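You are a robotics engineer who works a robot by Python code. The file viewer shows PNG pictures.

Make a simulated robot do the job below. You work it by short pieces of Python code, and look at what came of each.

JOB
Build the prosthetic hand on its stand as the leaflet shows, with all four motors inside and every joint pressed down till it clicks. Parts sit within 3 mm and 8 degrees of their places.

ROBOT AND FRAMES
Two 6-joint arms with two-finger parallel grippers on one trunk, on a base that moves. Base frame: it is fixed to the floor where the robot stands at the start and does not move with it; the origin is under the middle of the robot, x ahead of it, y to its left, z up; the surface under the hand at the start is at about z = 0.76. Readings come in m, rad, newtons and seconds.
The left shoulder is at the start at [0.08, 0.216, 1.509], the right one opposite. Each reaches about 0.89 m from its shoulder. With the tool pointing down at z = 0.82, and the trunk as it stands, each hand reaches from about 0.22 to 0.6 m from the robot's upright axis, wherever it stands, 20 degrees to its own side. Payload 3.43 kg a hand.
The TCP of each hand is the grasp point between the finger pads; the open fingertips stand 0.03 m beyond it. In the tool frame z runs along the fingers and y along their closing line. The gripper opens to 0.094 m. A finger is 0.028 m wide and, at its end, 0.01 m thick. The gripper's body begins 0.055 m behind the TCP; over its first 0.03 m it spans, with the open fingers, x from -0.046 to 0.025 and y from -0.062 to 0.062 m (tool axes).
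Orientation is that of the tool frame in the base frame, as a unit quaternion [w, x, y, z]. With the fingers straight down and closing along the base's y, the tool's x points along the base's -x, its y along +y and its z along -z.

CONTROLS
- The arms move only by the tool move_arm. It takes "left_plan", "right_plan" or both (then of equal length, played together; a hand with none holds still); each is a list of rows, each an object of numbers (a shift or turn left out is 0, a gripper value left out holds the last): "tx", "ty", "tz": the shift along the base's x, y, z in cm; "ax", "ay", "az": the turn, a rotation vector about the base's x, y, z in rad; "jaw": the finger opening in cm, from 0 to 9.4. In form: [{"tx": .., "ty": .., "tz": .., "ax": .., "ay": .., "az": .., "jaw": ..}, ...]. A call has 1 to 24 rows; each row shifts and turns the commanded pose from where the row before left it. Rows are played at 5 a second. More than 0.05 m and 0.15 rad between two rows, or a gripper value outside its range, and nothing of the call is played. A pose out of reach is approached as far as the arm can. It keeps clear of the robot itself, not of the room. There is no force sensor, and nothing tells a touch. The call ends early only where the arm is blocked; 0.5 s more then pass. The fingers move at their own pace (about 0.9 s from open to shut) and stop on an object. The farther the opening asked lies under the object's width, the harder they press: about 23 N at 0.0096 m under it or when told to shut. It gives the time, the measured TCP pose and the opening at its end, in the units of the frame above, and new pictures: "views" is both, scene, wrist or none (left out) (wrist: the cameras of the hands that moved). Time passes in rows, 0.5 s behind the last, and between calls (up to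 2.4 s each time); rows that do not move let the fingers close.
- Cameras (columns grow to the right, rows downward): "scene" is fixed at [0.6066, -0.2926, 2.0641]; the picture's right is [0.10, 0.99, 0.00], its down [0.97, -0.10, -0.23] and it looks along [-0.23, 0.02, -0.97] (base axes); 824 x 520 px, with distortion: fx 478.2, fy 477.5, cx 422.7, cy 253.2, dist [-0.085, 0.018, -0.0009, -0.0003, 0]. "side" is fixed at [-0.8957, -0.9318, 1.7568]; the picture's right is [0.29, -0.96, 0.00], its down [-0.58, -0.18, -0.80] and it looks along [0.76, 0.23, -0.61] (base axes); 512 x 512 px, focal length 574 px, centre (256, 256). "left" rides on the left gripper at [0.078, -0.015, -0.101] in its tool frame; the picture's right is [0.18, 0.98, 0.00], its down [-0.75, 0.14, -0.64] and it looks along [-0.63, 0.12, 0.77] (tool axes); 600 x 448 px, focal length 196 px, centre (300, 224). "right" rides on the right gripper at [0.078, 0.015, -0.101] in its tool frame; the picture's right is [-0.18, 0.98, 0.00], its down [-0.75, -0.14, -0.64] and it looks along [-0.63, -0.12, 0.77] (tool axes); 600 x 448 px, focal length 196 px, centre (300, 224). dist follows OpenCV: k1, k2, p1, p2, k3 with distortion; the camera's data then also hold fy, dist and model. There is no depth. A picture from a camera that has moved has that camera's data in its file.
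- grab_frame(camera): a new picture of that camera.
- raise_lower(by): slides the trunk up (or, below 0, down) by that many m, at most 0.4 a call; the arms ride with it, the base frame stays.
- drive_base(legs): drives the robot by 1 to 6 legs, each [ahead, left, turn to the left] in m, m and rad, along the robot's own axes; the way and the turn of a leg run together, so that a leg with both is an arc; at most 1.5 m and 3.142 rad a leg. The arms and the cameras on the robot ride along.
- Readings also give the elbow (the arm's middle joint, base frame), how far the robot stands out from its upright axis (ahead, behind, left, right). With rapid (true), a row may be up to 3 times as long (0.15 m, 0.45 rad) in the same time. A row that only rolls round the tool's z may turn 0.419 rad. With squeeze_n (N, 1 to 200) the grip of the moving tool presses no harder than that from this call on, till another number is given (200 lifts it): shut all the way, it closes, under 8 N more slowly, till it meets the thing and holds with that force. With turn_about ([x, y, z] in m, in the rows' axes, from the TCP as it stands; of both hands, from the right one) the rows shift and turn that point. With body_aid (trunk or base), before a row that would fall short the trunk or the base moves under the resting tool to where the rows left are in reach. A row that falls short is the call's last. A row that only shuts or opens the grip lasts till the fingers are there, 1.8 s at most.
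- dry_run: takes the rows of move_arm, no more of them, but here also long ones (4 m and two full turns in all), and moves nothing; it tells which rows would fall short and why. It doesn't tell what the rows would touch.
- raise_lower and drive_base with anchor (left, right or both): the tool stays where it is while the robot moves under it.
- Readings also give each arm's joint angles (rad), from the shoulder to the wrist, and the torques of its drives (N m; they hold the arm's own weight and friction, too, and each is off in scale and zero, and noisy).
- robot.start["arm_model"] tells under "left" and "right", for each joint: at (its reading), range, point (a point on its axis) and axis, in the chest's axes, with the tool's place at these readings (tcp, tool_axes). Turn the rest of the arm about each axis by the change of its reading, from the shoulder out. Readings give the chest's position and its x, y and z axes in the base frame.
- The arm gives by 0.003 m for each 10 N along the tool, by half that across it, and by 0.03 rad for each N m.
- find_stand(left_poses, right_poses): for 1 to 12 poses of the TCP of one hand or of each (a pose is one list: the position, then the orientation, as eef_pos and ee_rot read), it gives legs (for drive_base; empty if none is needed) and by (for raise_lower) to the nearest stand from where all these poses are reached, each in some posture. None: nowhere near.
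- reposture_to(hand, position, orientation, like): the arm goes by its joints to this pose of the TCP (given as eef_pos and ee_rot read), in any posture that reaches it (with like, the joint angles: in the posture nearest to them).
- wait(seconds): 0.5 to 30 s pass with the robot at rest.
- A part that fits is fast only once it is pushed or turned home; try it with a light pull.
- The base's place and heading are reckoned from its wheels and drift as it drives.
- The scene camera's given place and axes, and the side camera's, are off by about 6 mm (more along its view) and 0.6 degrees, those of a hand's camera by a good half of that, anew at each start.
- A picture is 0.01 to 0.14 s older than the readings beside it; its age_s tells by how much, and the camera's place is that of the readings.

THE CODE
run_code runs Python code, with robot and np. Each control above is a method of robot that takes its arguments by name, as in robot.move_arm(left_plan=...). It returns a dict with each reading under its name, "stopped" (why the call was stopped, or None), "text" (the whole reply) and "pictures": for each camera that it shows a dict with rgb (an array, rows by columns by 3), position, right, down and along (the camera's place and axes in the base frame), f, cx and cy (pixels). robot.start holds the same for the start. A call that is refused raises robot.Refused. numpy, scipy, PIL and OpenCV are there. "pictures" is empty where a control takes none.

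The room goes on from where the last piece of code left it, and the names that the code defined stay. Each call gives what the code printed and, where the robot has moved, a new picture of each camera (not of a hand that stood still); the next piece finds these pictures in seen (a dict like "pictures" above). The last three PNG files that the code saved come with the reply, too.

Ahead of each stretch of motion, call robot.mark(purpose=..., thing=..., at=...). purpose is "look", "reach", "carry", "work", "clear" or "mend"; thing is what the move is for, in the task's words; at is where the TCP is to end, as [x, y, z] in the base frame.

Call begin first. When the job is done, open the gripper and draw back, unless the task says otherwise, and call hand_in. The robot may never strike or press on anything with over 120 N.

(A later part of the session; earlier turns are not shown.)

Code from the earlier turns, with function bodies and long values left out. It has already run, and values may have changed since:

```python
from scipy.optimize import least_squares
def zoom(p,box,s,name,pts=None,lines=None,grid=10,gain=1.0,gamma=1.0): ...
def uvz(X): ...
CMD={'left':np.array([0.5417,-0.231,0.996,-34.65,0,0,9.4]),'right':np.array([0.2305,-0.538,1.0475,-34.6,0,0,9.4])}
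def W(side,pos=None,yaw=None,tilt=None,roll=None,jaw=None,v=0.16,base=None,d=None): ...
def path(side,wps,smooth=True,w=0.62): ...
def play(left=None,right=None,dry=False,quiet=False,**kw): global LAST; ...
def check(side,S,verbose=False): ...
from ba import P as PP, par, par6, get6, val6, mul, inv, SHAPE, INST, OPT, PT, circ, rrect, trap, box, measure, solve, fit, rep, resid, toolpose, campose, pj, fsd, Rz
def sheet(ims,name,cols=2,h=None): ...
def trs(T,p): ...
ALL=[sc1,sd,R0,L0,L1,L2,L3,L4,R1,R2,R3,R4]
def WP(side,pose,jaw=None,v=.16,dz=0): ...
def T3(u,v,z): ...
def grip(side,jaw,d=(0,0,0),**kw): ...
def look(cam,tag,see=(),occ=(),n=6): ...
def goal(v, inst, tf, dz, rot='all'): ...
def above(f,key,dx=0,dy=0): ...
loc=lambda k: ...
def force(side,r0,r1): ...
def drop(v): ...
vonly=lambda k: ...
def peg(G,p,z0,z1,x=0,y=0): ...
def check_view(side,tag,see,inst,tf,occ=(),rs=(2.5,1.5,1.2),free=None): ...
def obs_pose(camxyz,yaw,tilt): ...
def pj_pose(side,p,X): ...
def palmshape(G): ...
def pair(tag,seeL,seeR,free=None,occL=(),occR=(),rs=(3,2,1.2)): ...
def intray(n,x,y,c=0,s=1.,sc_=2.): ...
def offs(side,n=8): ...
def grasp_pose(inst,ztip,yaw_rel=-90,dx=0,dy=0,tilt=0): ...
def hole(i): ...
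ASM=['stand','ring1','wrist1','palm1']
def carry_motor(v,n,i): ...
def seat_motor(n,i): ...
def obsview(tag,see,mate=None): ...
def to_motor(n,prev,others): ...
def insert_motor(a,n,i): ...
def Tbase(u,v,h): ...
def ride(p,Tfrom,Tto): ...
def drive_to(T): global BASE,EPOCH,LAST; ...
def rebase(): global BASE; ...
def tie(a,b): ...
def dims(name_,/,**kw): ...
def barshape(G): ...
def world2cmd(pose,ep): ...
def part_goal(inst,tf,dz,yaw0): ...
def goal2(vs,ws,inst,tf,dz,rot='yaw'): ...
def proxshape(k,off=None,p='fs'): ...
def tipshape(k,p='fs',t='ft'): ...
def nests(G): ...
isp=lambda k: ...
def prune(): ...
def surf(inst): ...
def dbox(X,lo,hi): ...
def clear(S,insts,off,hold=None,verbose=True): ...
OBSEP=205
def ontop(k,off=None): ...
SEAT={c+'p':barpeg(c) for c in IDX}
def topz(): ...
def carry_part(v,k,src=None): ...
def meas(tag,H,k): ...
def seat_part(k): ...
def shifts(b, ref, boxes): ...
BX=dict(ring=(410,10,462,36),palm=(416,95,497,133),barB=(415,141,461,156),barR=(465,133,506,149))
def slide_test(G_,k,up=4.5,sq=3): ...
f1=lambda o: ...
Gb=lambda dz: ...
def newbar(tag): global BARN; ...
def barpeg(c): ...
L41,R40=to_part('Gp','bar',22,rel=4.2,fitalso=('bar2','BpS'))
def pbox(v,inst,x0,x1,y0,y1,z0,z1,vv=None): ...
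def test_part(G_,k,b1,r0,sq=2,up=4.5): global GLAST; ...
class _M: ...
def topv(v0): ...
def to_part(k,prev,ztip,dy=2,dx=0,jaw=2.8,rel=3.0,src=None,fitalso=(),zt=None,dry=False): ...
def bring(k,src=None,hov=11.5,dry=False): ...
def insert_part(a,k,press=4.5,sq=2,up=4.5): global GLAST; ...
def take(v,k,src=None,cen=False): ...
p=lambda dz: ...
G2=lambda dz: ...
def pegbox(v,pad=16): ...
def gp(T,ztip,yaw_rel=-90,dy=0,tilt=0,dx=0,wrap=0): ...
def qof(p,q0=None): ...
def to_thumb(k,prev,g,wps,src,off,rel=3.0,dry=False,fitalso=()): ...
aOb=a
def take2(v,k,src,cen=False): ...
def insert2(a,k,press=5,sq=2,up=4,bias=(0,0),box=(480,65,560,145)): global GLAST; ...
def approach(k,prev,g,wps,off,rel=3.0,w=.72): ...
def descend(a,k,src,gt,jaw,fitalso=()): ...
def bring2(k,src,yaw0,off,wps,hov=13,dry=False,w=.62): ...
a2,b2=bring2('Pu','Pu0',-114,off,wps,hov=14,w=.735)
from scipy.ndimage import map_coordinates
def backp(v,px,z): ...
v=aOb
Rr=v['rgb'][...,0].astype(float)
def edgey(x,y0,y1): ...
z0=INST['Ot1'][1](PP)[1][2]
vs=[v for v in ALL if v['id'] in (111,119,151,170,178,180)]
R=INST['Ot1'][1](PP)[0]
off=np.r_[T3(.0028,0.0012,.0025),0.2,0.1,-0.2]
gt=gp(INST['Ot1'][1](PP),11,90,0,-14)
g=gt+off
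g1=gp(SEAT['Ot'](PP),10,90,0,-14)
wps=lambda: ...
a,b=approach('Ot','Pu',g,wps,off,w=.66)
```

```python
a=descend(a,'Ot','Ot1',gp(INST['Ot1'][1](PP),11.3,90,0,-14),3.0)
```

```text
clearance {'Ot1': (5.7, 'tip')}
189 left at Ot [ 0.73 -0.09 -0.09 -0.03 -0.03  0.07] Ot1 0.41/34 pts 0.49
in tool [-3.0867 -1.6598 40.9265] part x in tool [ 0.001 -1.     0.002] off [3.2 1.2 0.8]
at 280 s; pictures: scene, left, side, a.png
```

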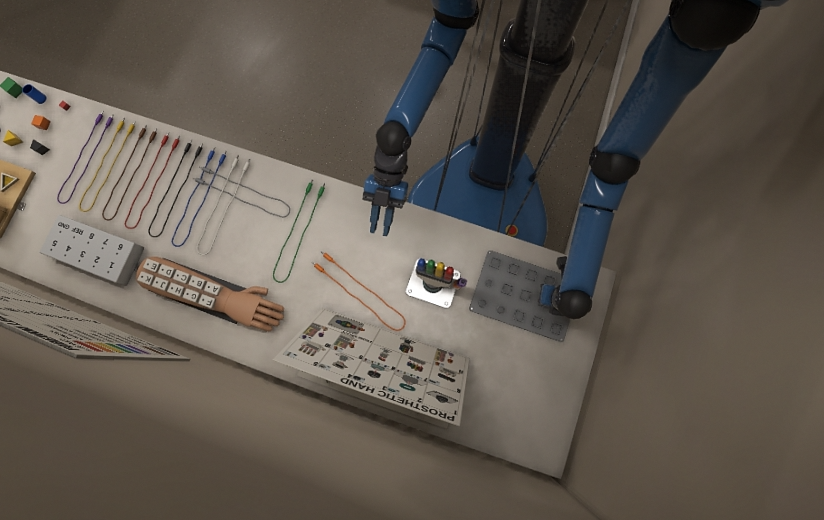

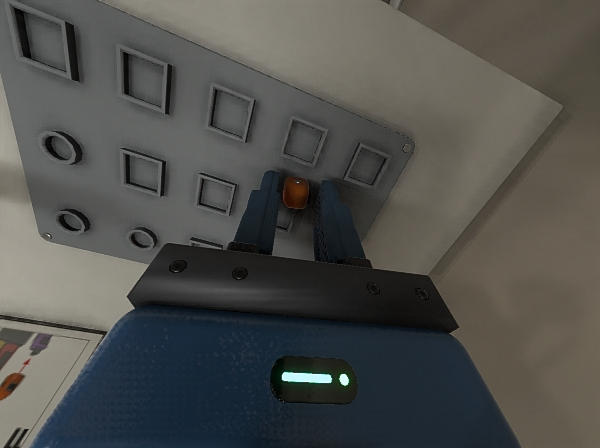

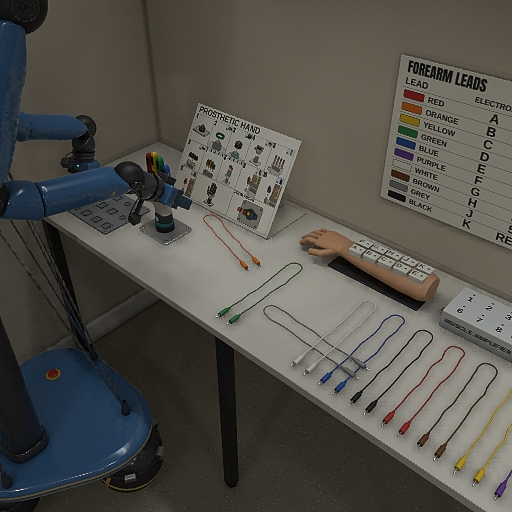

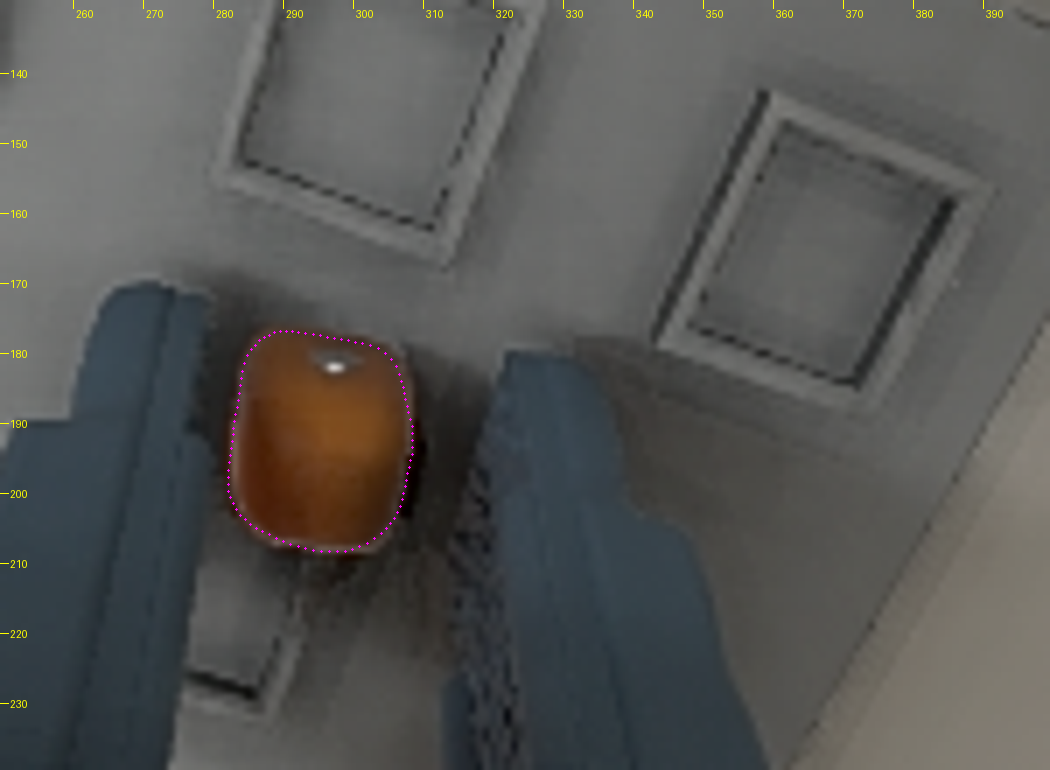

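```python
take2(a,'Ot','Ot1',cen=True)
off=np.r_[T3(.0033,0.0012,.0024),0.2,0.2,-0.3]
wps=lambda hv:[W('left',d=[0,0,.025],v=.11),W('left',d=T3(.004,-.01,.08),yaw=2,v=.2),W('left',T3(.452,.125,.972),48,v=.2),WP('left',np.r_[hv[:3]+T3(0,.03,.012),hv[3:]],v=.16),WP('left',np.r_[hv[:3]+T3(0,.002,.009),hv[3:]],v=.09),WP('left',hv,v=.03)]
S=bring2('Ot','Ot1',66,off,wps,hov=14,dry=True,w=.66)
a2,b2=bring2('Ot','Ot1',66,off,wps,hov=14,w=.66)
```

```text
opening 0.0183
clearance {'PuS': (5.9, 'held')}
left ok True margin 0.215 min elbow 1.14 q end [-0.3729  0.1568  0.      1.5846  0.2241 -1.6562  1.9665]
16 rows
[[  0.391   0.256   0.805 -14.712 -13.63   -0.357   0.   ]
 [  0.391   0.256   0.816 -14.712 -13.63   -0.357   0.   ]
 [  0.391   0.254   0.839 -11.518 -13.63   -0.357   0.   ]
 [  0.393   0.25    0.864  -4.577 -13.63   -0.357   0.   ]
 [  0.397   0.24    0.885   2.914 -13.63   -0.357   0.   ]
 [  0.405   0.224   0.901  10.406 -13.63   -0.357   0.   ]
 [  0.414   0.204   0.915  17.898 -13.63   -0.357   0.   ]
 [  0.424   0.184   0.929  25.389 -13.63   -0.357   0.   ]
 [  0.433   0.165   0.943  32.881 -13.63   -0.357   0.   ]
 [  0.442   0.145   0.958  40.372 -13.63   -0.357   0.   ]
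 [  0.45    0.123   0.97   47.861 -13.63   -0.343   0.   ]
 [  0.456   0.096   0.978  55.342 -13.63   -0.3     0.   ]
 [  0.459   0.067   0.983  62.332 -13.629  -0.246   0.   ]
 [  0.461   0.044   0.985  65.582 -13.629  -0.221   0.   ]
 [  0.461   0.031   0.982  65.582 -13.629  -0.221   0.   ]
 [  0.461   0.026   0.977  65.582 -13.629  -0.221   0.   ]
 [  0.461   0.026   0.974  65.582 -13.629  -0.221   0.   ]]
clearance {'PuS': (5.9, 'held')}
190 left Ot over peg [-0.57  0.42  0.33 -0.12 -0.15  0.08] OtH 0.30/22 stand 0.22/36 ring1 0.72/13 wrist1 0.44/26 palm1 0.26/13 bar2 0.28/51 BpS 0.45/3 GpS 0.20/8 RpS 0.35/12 YpS 0.51/30 BtS 0.25/1 GtS 0.33/6 YtS 0.51/92 RtS 0.48/56 ObS 0.22/6 PuS 0.70/9 pts 0.91
191 right Ot over peg [ 0.03  0.02 -0.02  0.02 -0.01 -0.  ] OtH 0.24/21 stand 0.32/102 ring1 0.19/72 wrist1 0.36/76 palm1 0.25/109 bar2 0.28/71 BpS 0.37/23 GpS 0.24/10 RpS 0.39/12 YpS 0.25/24 BtS 0.30/36 GtS 0.25/5 YtS 0.46/5 RtS 0.52/7 ObS 0.41/10 PuS 0.39/74 pts 1.03
OtH .x=1.31(0.20) .y=-0.02(0.22) .z=-0.21(0.23) .a=-0.27(0.55) .b=-0.15(0.66) .c=0.01(0.97)
rel OtH pos [ 0.25 -1.21 15.6 ] rot [-0.27 -0.3   0.02] sd [0.23 0.19 0.21 0.56 0.66 0.97]
off [3.2 1.2 1.3] [ 0.22  0.2  -0.46]
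at 285 s; pictures: scene, left, side, a.png
```

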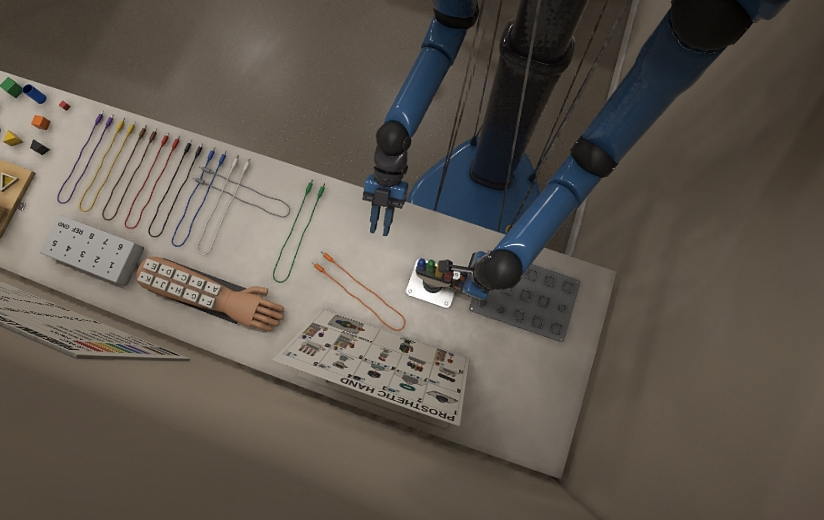

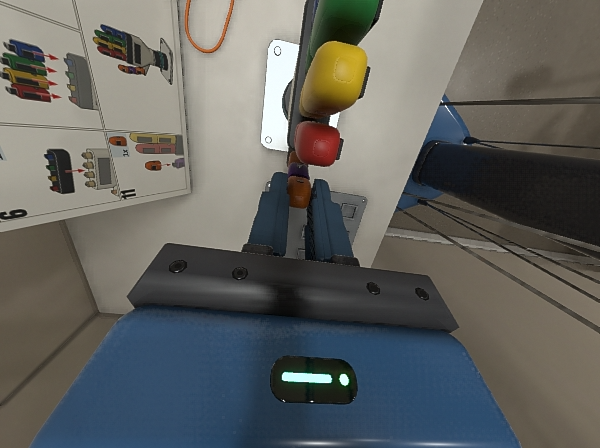

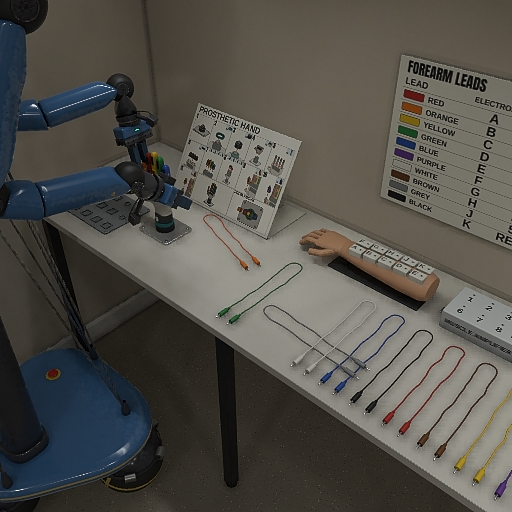

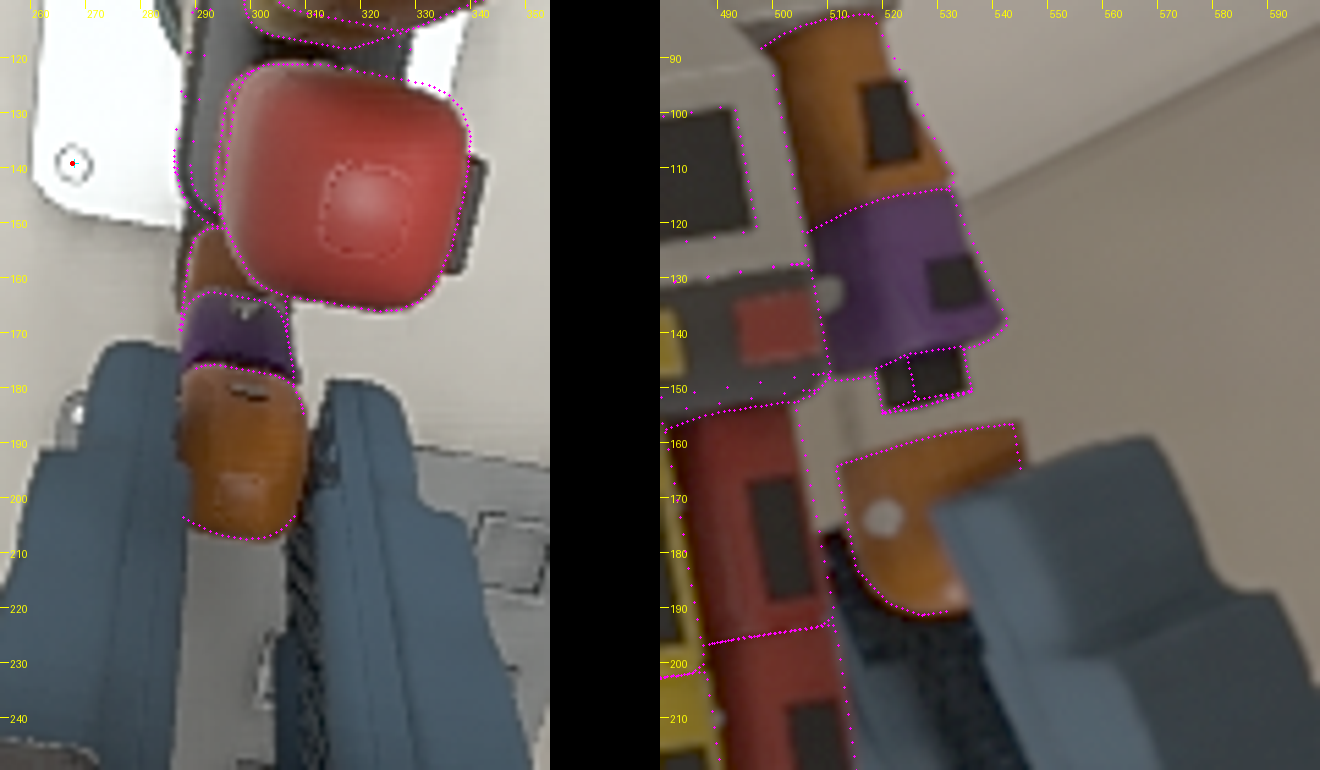

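```python
R_=insert2(a2,'Ot',press=5.8,bias=(0,-.2),box=(495,115,575,195))
```

```text
rel OtH pos [ 0.25 -1.21 15.6 ] rot [-0.27 -0.3   0.02] sd [0.23 0.19 0.21 0.56 0.66 0.97]
force by hand N [ 0.8 -0.7 -4.2] fk-cmd mm [ 0.1 -1.2  0.6] dtq [ 0.57 -1.48 -1.17 -0.14  0.16 -0.07]
force by hand N [  0.   -1.1 -11.9] fk-cmd mm [-0.  -1.7  3.6] dtq [-0.11 -4.84 -3.79 -0.37 -0.04 -0.03]
192 left pressed [-1.81  0.6   1.28 -0.11 -0.41  0.03] OtH 0.25/18 stand 0.29/34 ring1 0.66/11 wrist1 0.48/32 palm1 0.37/10 bar2 0.20/43 BpS 0.49/0 GpS 0.17/8 RpS 0.34/12 YpS 0.53/33 GtS 0.54/4 YtS 0.41/85 RtS 0.48/64 ObS 0.30/5 PuS 0.80/6 pts 0.75
193 right pressed [-0.41  0.35  0.68  0.07 -0.1   0.06] OtH 0.27/22 stand 0.33/108 ring1 0.25/74 wrist1 0.37/80 palm1 0.28/109 bar2 0.26/71 BpS 0.37/25 GpS 0.26/11 RpS 0.27/15 YpS 0.27/23 BtS 0.32/37 GtS 0.27/6 YtS 0.59/7 RtS 0.39/7 ObS 0.41/11 PuS 0.53/17 pts 1.40
rel OtH pos [-0.25 -1.45 -0.13] rot [-0.4  -0.72  0.04] sd [0.08 0.06 0.1  0.04 0.03 0.07]
opening 0.0188
force by hand N [-0.   1.3  3.3] fk-cmd mm [-0.8 -2.  -0.8] dtq [ 0.65  0.83  0.94  0.02 -0.12 -0.02]
vs pressed {'palm': (1.2, -0.4), 'bar': (1.4, -0.2), 'barR': (1.8, 0.0), 'ring': (1.6, -1.2)} vs rest {'palm': (0.2, -0.2), 'bar': (0.2, 0.0), 'barR': (0.4, 0.0), 'ring': (0.4, -0.6)}
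at 289 s; pictures: scene, left, side, a.png
```

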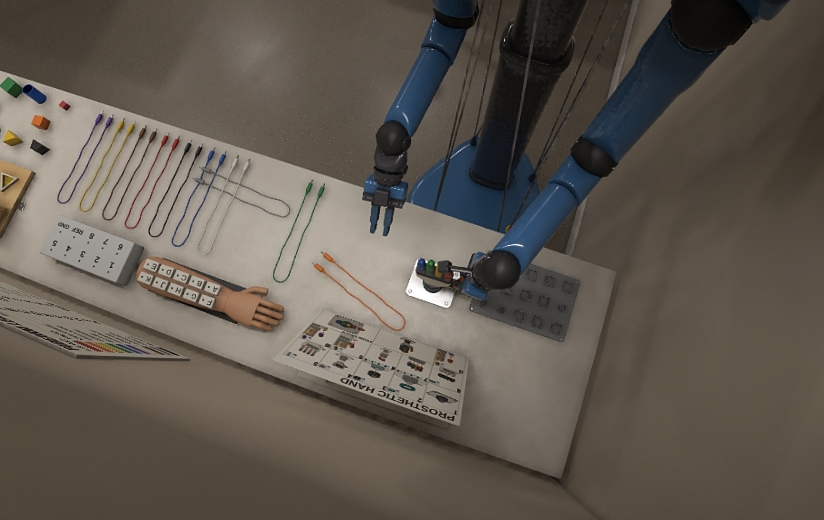

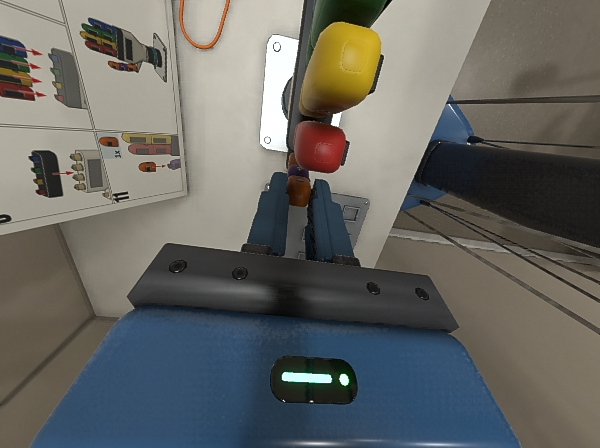

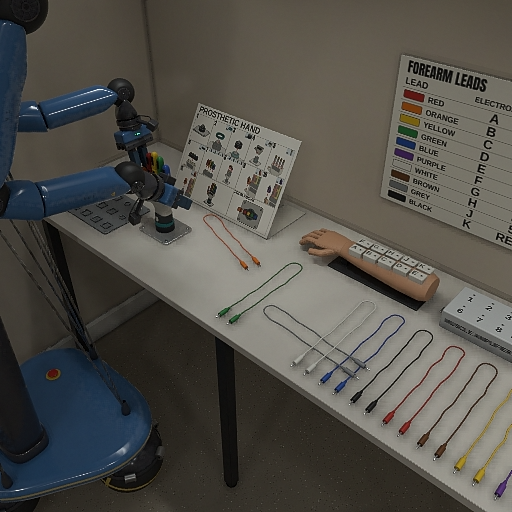

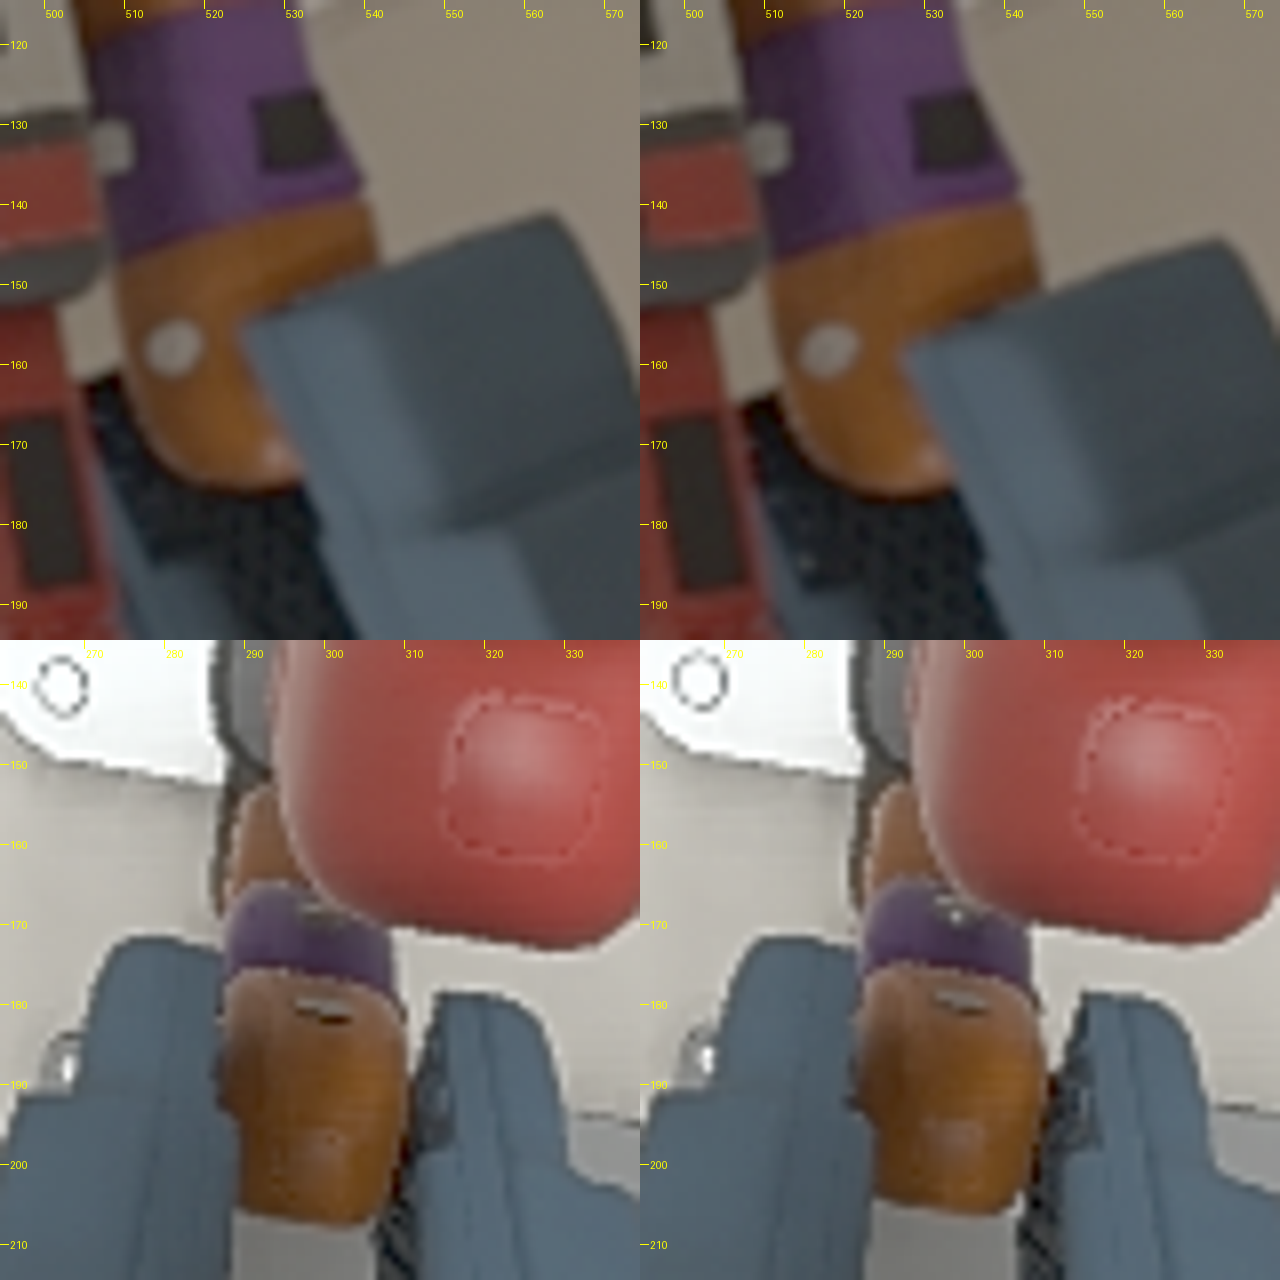

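```python
seat_part('Ot')
bo=obsview('check',[i for i in ASM if i!='OtS']); fit([bo],free=vonly,rs=(2,1.2)); 
bo16=look('right','avg',[],n=24); drop(bo16)
C=campose(PP,bo); print('camera',uvz(C[1]).round(0) if isinstance(C,tuple) else C)
def padedges(v,img,inst,z_lo,z_hi,lean=0,ch=None):
    T=INST[inst][1](PP,v); C=campose(PP,v); I=img.astype(float).max(2) if ch is None else img[...,ch].astype(float); out=[]
    for z0,x in ((z_lo,-9.9),(z_hi,-9.1)):
        if z0 is None: out.append(np.nan); continue
        zs=np.arange(z0-3.5,z0+3.5,.05); prof=0
        for y in np.linspace(-1.8,1.8,13):
            p=pj(v,C,np.array([trs(T,[x,y+lean,z]) for z in zs])); prof=prof+map_coordinates(I,[p[:,1],p[:,0]],order=3)
        g=abs(np.gradient(prof)); w=np.clip(g-g.max()*.35,0,None); out.append((zs*w).sum()/w.sum())
    return np.array(out)
for c in 'BGYR':
    h=PP['h.%sp'%c]; lo=padedges(bo,bo16['rgb'],c+'pS',12,h-5); tp=padedges(bo,bo16['rgb'],c+'pS',h+12,h+PP['h.%st'%c]-9)
    print(c,'h',round(h,2),'lower pad',lo.round(2),'tip pad',tp.round(2),'between pads',round(tp[0]-lo[1],2),'start to start - h',round(tp[0]-lo[0]-h,2))
h=PP['h.Ob']; lo=padedges(bo,bo16['rgb'],'ObS',12,h-5,lean=4); tp=padedges(bo,bo16['rgb'],'ObS',h+12,h+PP['h.Pu']-5,lean=10)
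print('thumb h',round(h,2),lo.round(2),tp.round(2),round(tp[0]-lo[1],2),round(tp[0]-lo[0]-h,2))
zoom(bo16,(385,60,585,270),5,'a.png',gamma=.55)
```

```text
camera [ 266. -213.  970.]
B h 30.1 lower pad [12.06 25.18] tip pad [42.12 58.43] between pads 16.94 start to start - h -0.05
G h 40.3 lower pad [12.27 35.56] tip pad [52.42 76.74] between pads 16.86 start to start - h -0.15
Y h 43.17 lower pad [12.51 38.38] tip pad [55.37 82.72] between pads 16.99 start to start - h -0.31
R h 38.63 lower pad [12.69 33.85] tip pad [50.93 73.18] between pads 17.08 start to start - h -0.39
thumb h 32.31 [12.63 27.49] [44.6  54.26] 17.1 -0.34
at 289 s; pictures: a.png
```

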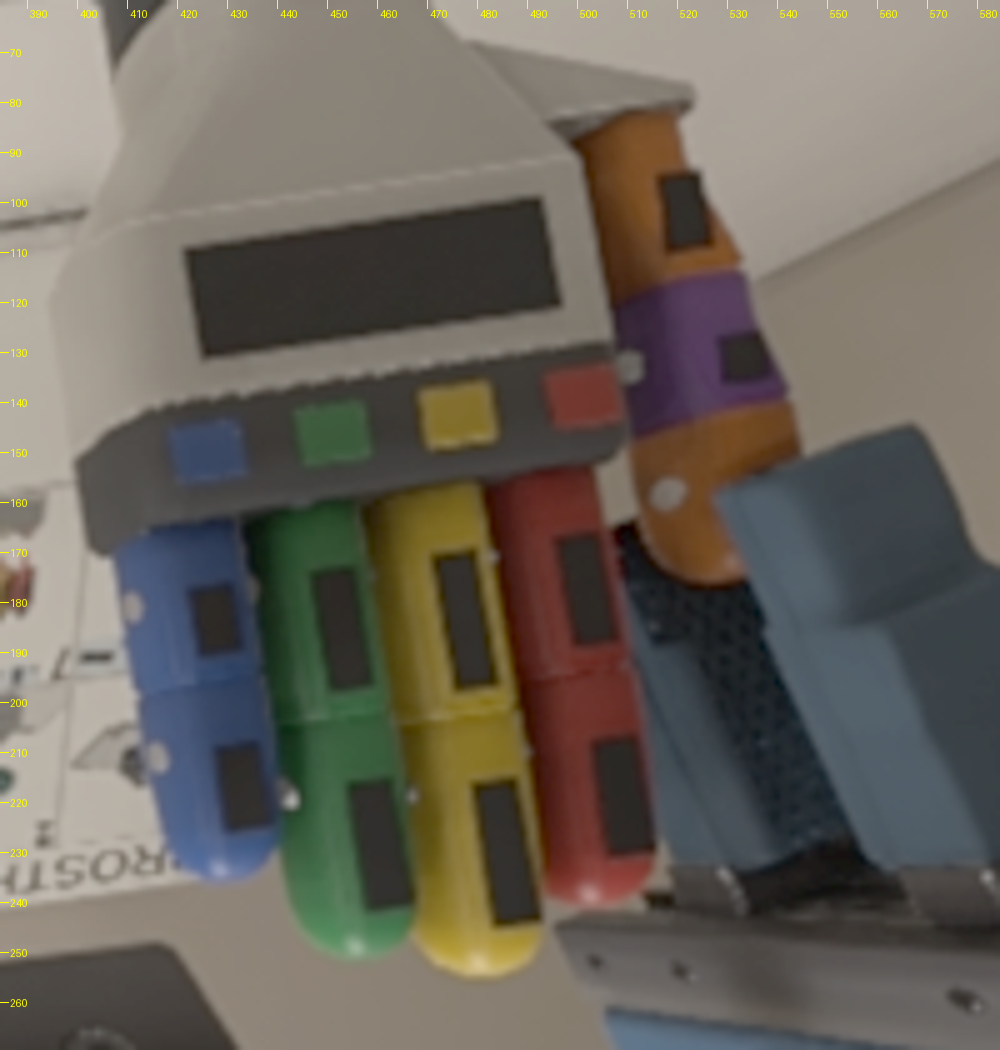

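```python
off=np.r_[T3(.0032,0.0012,.0015),0.2,0.2,-0.4]
c=CMD['left'].copy(); CMD['left'][6]=3.4
end=T3(.42,.17,1.01)
S=path('left',[W('left',d=T3(0,.014,.026),v=.07),W('left',d=T3(-.005,.06,.04),jaw=5,v=.14),W('left',end,jaw=8,v=.18)]); CMD['left']=c
assert clear(S,ASM[3:],off)>3 and check('left',S)
SR=np.repeat(CMD['right'][None],len(S),0); SR[:,6]=np.linspace(2,5,len(S))
robot.mark(purpose='clear',thing='finished prosthetic hand',at=list(end))
grip('left',3.4,quiet=True,squeeze_n=200)
play(left=S,right=SR)
bo=obsview('final',list(ASM)); fit([bo],free=lambda q:q[0]=='v' or q.split('.')[0]=='OtS' or q in('ep%d.%s'%(OBSEP,c) for c in 'xyzabc'),rs=(3,2,1.2)); resid([bo]); rep('OtS')
bo16=look('right','avg',[],n=24); drop(bo16)
print(f1(shifts(bo16,R40,dict(palm=(416,100,470,133),bar=(415,141,461,157),barR=(466,135,505,150),ring=BX['ring']))))
for c in 'BGYR':
    h=PP['h.%sp'%c]; lo=padedges(bo,bo16['rgb'],c+'pS',12,h-5); tp=padedges(bo,bo16['rgb'],c+'pS',h+12,None); print(c,lo.round(2),round(tp[0]-lo[1],2))
h=PP['h.Ob']; lo=padedges(bo,bo16['rgb'],'ObS',12,h-5,lean=4); tp=padedges(bo,bo16['rgb'],'ObS',h+12,h+PP['h.Pu']-5,lean=10); t2=padedges(bo,bo16['rgb'],'ObS',h+PP['h.Pu']+12,None,lean=12)
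print('thumb',lo.round(2),round(tp[0]-lo[1],2),round(t2[0]-tp[1],2))
im=zoom(bo16,(340,0,590,280),3.8,None,gamma=.55,grid=0).rotate(180); im.save('a.png')
```

```text
clearance {'OtS': (7.6, 'tip')}
left t 292.1 cmd [  0.4526  -0.0218   1.01    65.5822 -13.6293  -0.2207   8.    ] err mm [ 1.3  2.2 -0.6] rot [-0.002  0.001 -0.004] open 0.0804 
   q [-0.017, -0.019, 0.0, 1.908, 0.25, -1.878, 1.656] tq [0.5, 7.11, -0.14, 5.55, 0.31, 0.08, 0.15] chest z 1.5079
right t 292.1 cmd [  0.2657  -0.361    0.9634 -18.8     48.       0.       5.    ] err mm [3.4 3.5 1.8] rot [ 0.001 -0.005  0.004] open 0.05 
   q [0.14, -0.524, 0.0, 1.976, 0.298, -0.648, -0.398] tq [-0.18, -0.11, 1.29, 7.71, 0.25, 1.0, -0.02] chest z 1.5079
198 right final [ 0.03  0.03 -0.03  0.02 -0.01 -0.  ] stand 0.30/112 ring1 0.24/73 wrist1 0.35/77 palm1 0.24/108 bar2 0.28/69 BpS 0.37/23 GpS 0.27/10 RpS 0.33/11 YpS 0.27/22 BtS 0.30/36 GtS 0.25/6 YtS 0.62/6 RtS 0.56/2 ObS 0.49/10 PuS 0.40/18 OtS 0.37/44
OtS .x=-0.10(0.29) .y=-0.09(0.33) .z=-0.05(0.19) .a=0.10(0.38) .b=-0.07(0.38) .c=0.09(1.49)
{'palm': (-1.4, 0.4), 'bar': (-1.4, 0.2), 'barR': (-2.2, 0.2), 'ring': (-2.2, 2.0)}
B [12.12 25.25] 17.02
G [12.34 35.58] 16.9
Y [12.52 38.44] 17.01
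R [12.72 33.86] 17.14
thumb [12.49 27.5 ] 17.06 16.79
at 292 s; pictures: scene, right, left, side, a.png
```

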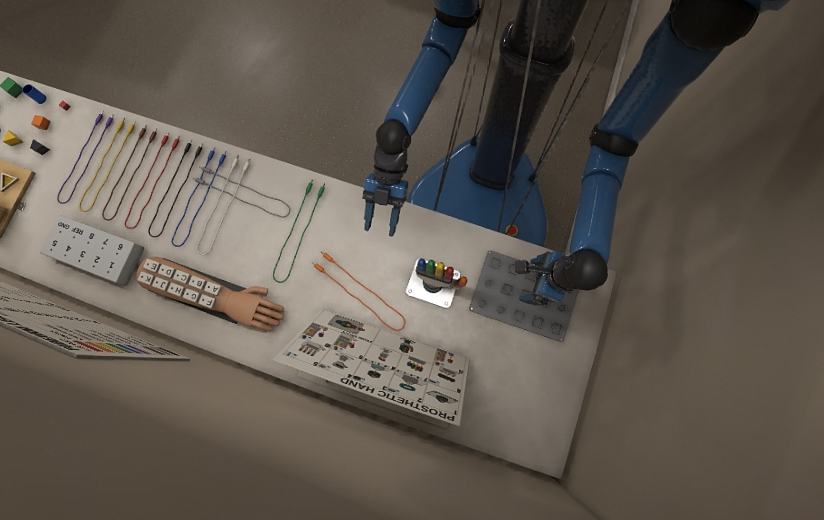

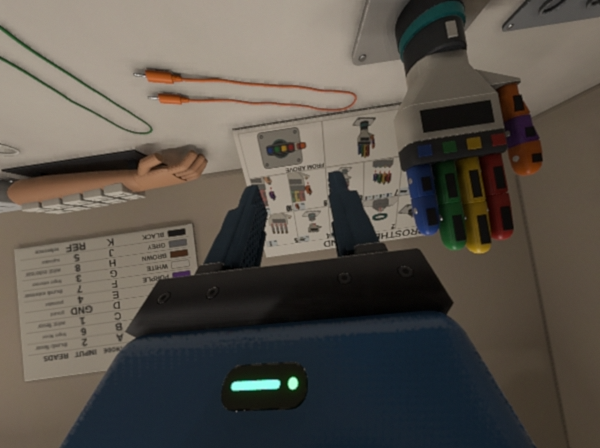

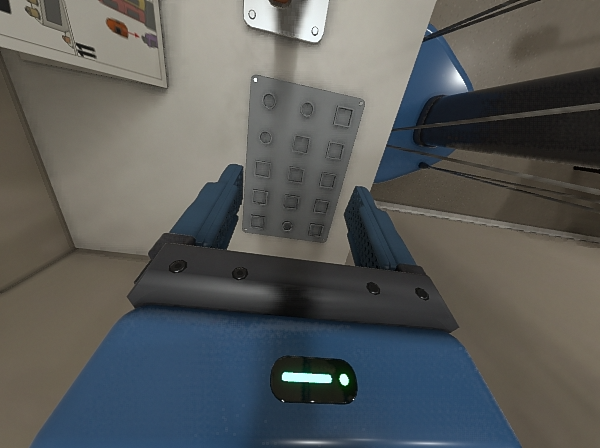

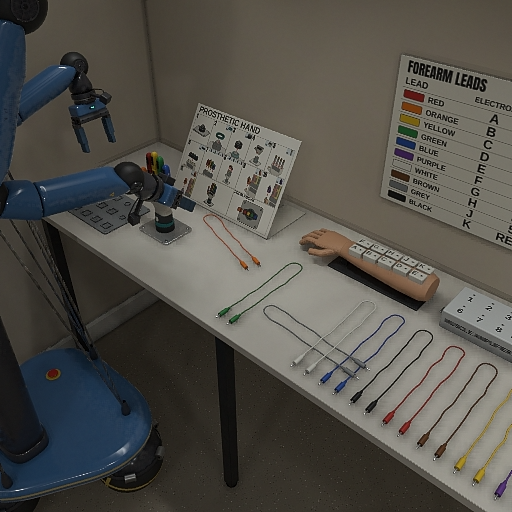

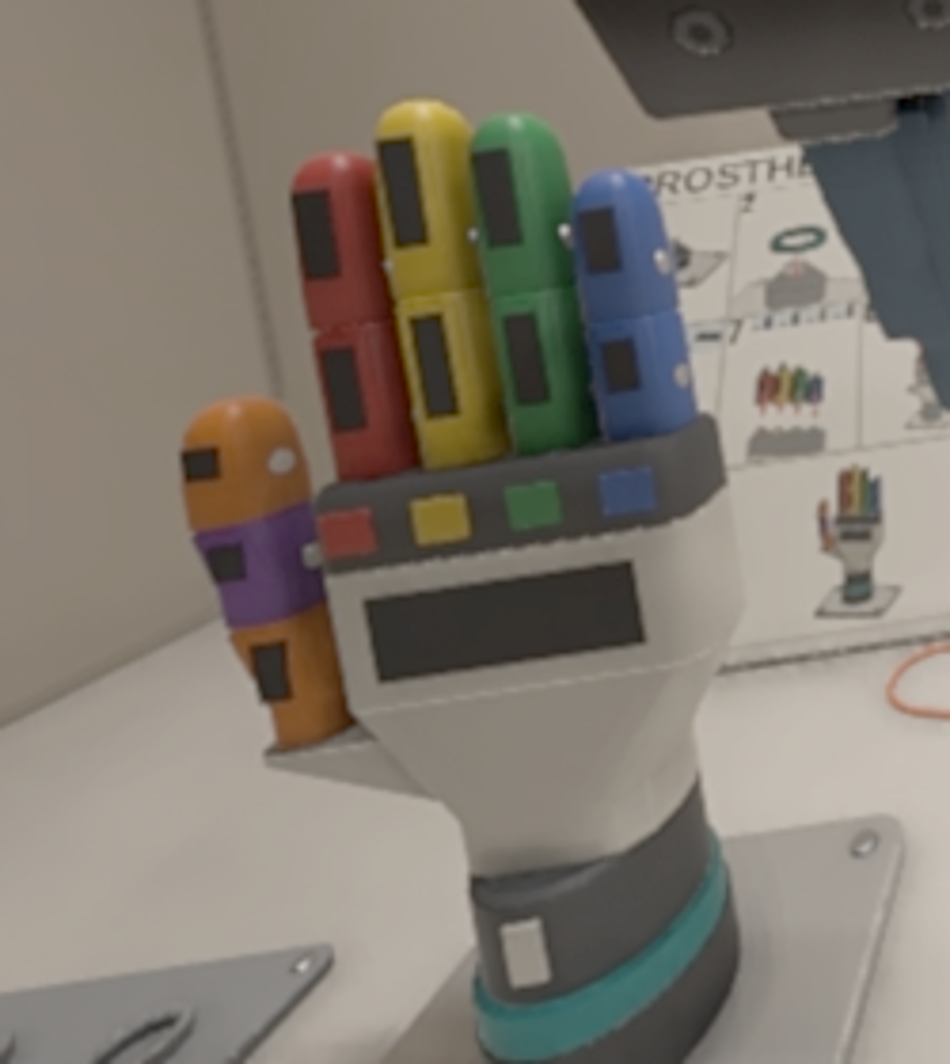

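```python
def edge_z(v,img,T,x,ys,z0,half=2.6):
    C=campose(PP,v); I=(img.astype(float)/255); I=(I**2.2).mean(2); o=[]
    zs=np.arange(z0-half,z0+half,.05)
    for y in ys:
        p=pj(v,C,np.array([trs(T,[x,y,z]) for z in zs])); pr=map_coordinates(I,[p[:,1],p[:,0]],order=3); g=abs(np.gradient(pr)); w=np.clip(g-g.max()*.3,0,None); o.append((zs*w).sum()/w.sum())
    return np.array(o)
img=bo16['rgb']; T=INST['ObS'][1](PP,bo); h1=PP['h.Ob']; h2=PP['h.Pu']
for xb,xf in ((-9.1,-9.9),(-9.3,-10.3),(-9.0,-9.5)):
    ys=np.linspace(-2.5,2.5,11)
    e=[edge_z(bo,img,T,xf,ys+3.8,12.4),edge_z(bo,img,T,xb,ys+3.8,h1-5),edge_z(bo,img,T,xf,ys+9.9,h1+12.2),edge_z(bo,img,T,xb,ys+9.9,h1+h2-4.5),edge_z(bo,img,T,xf,ys+12.1,h1+h2+12.4)]
    m=[a.mean() for a in e]; print(xb,xf,np.round(m,2),np.round([a.std() for a in e],2),'gaps',round(m[2]-m[1],2),round(m[4]-m[3],2),'start-start',round(m[2]-m[0]-h1,2),round(m[4]-m[2]-h2,2))
    o=[]
    for c in 'BGYR':
        Tf=INST[c+'pS'][1](PP,bo); h=PP['h.%sp'%c]; o.append(edge_z(bo,img,Tf,xf,ys,h+12.2).mean()-edge_z(bo,img,Tf,xb,ys,h-4.8).mean())
    print('   fingers',np.round(o,2))
# bar and palm against the latched reference
for nm,v in (('ref',[q for q in ALL if q['id']==112][0]),('now',bo)):
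    im=v['rgb']; Tp=INST['palm1'][1](PP,v); Tw=INST['wrist1'][1](PP,v)
    pz=edge_z(v,im,Tp,-15.4,np.linspace(-28,28,29),PP['pm.pz1']).mean()
    bz=np.mean([edge_z(v,im,Tp,-15.2,np.linspace(-3,3,7)+(1.5-i)*22.5,PP['pm.h']+zz).mean() for i in (1,) for zz in (4.5,15.5)])
    print(nm,'palm pad top',round(pz,2),'bar patch',round(bz,2),'diff',round(bz-pz,2))
sheet([zoom(R40,(390,20,530,170),5.5,None,gamma=.55),zoom(bo16,(389,20,529,170),5.5,None,gamma=.55)],'a.png')
```

```text
-9.1 -9.9 [12.04 27.89 44.32 54.3  70.45] [0.21 0.09 0.08 0.18 0.09] gaps 16.43 16.15 start-start -0.03 0.01
   fingers [16.36 16.44 16.32 16.46]
-9.3 -10.3 [12.25 27.98 44.45 54.36 70.56] [0.21 0.09 0.08 0.16 0.07] gaps 16.46 16.2 start-start -0.11 -0.0
   fingers [16.35 16.41 16.3  16.45]
-9.0 -9.5 [11.86 27.85 44.19 54.27 70.34] [0.2  0.09 0.07 0.19 0.12] gaps 16.34 16.07 start-start 0.03 0.03
   fingers [16.36 16.45 16.35 16.45]
ref palm pad top 70.58 bar patch 86.84 diff 16.26
now palm pad top 70.91 bar patch 87.21 diff 16.3
at 292 s; pictures: a.png
```

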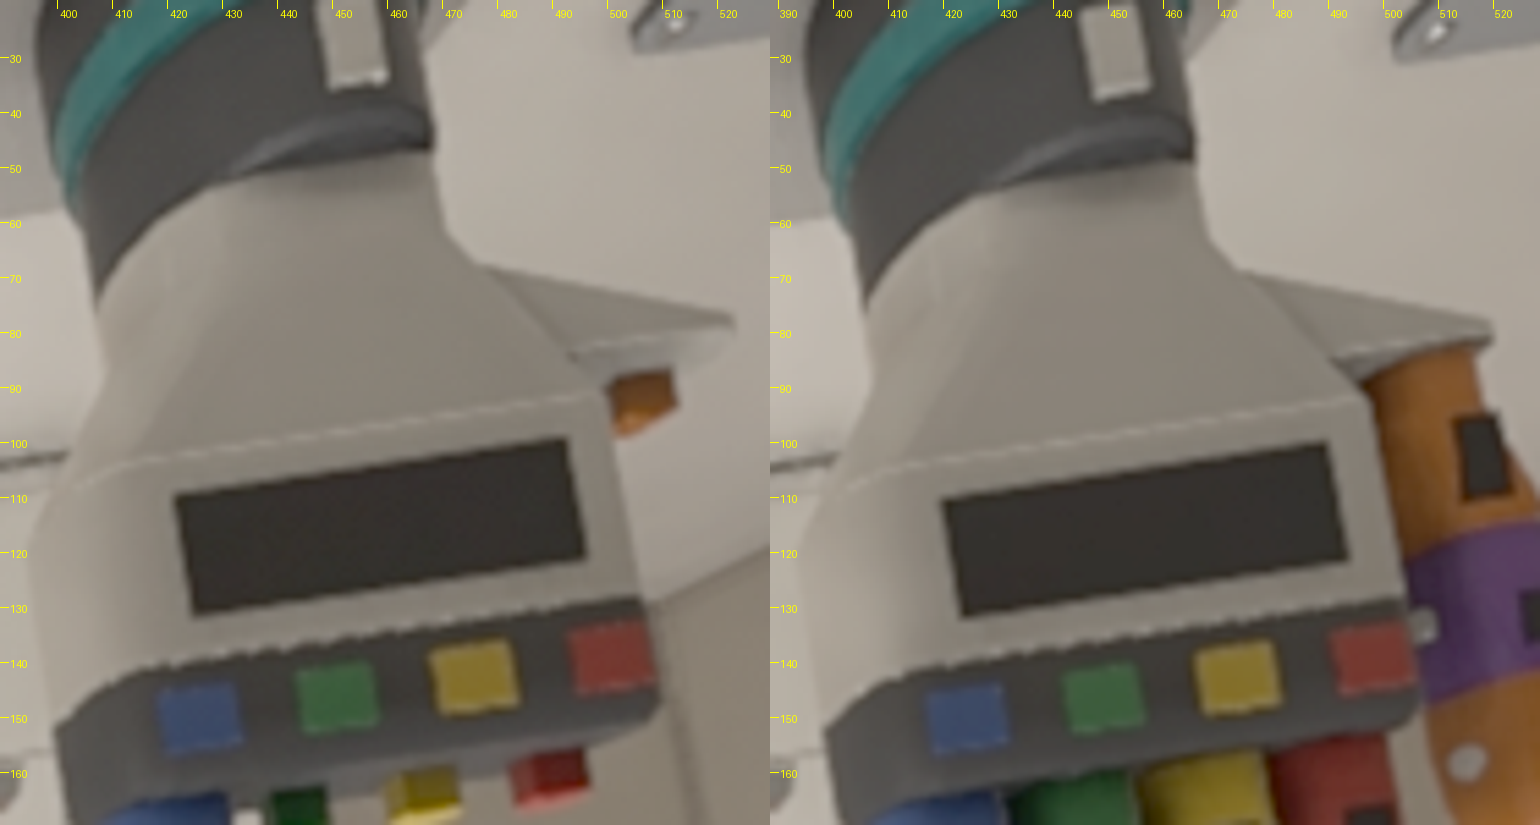

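Request:
hand_in()

```text
Handed in.
```

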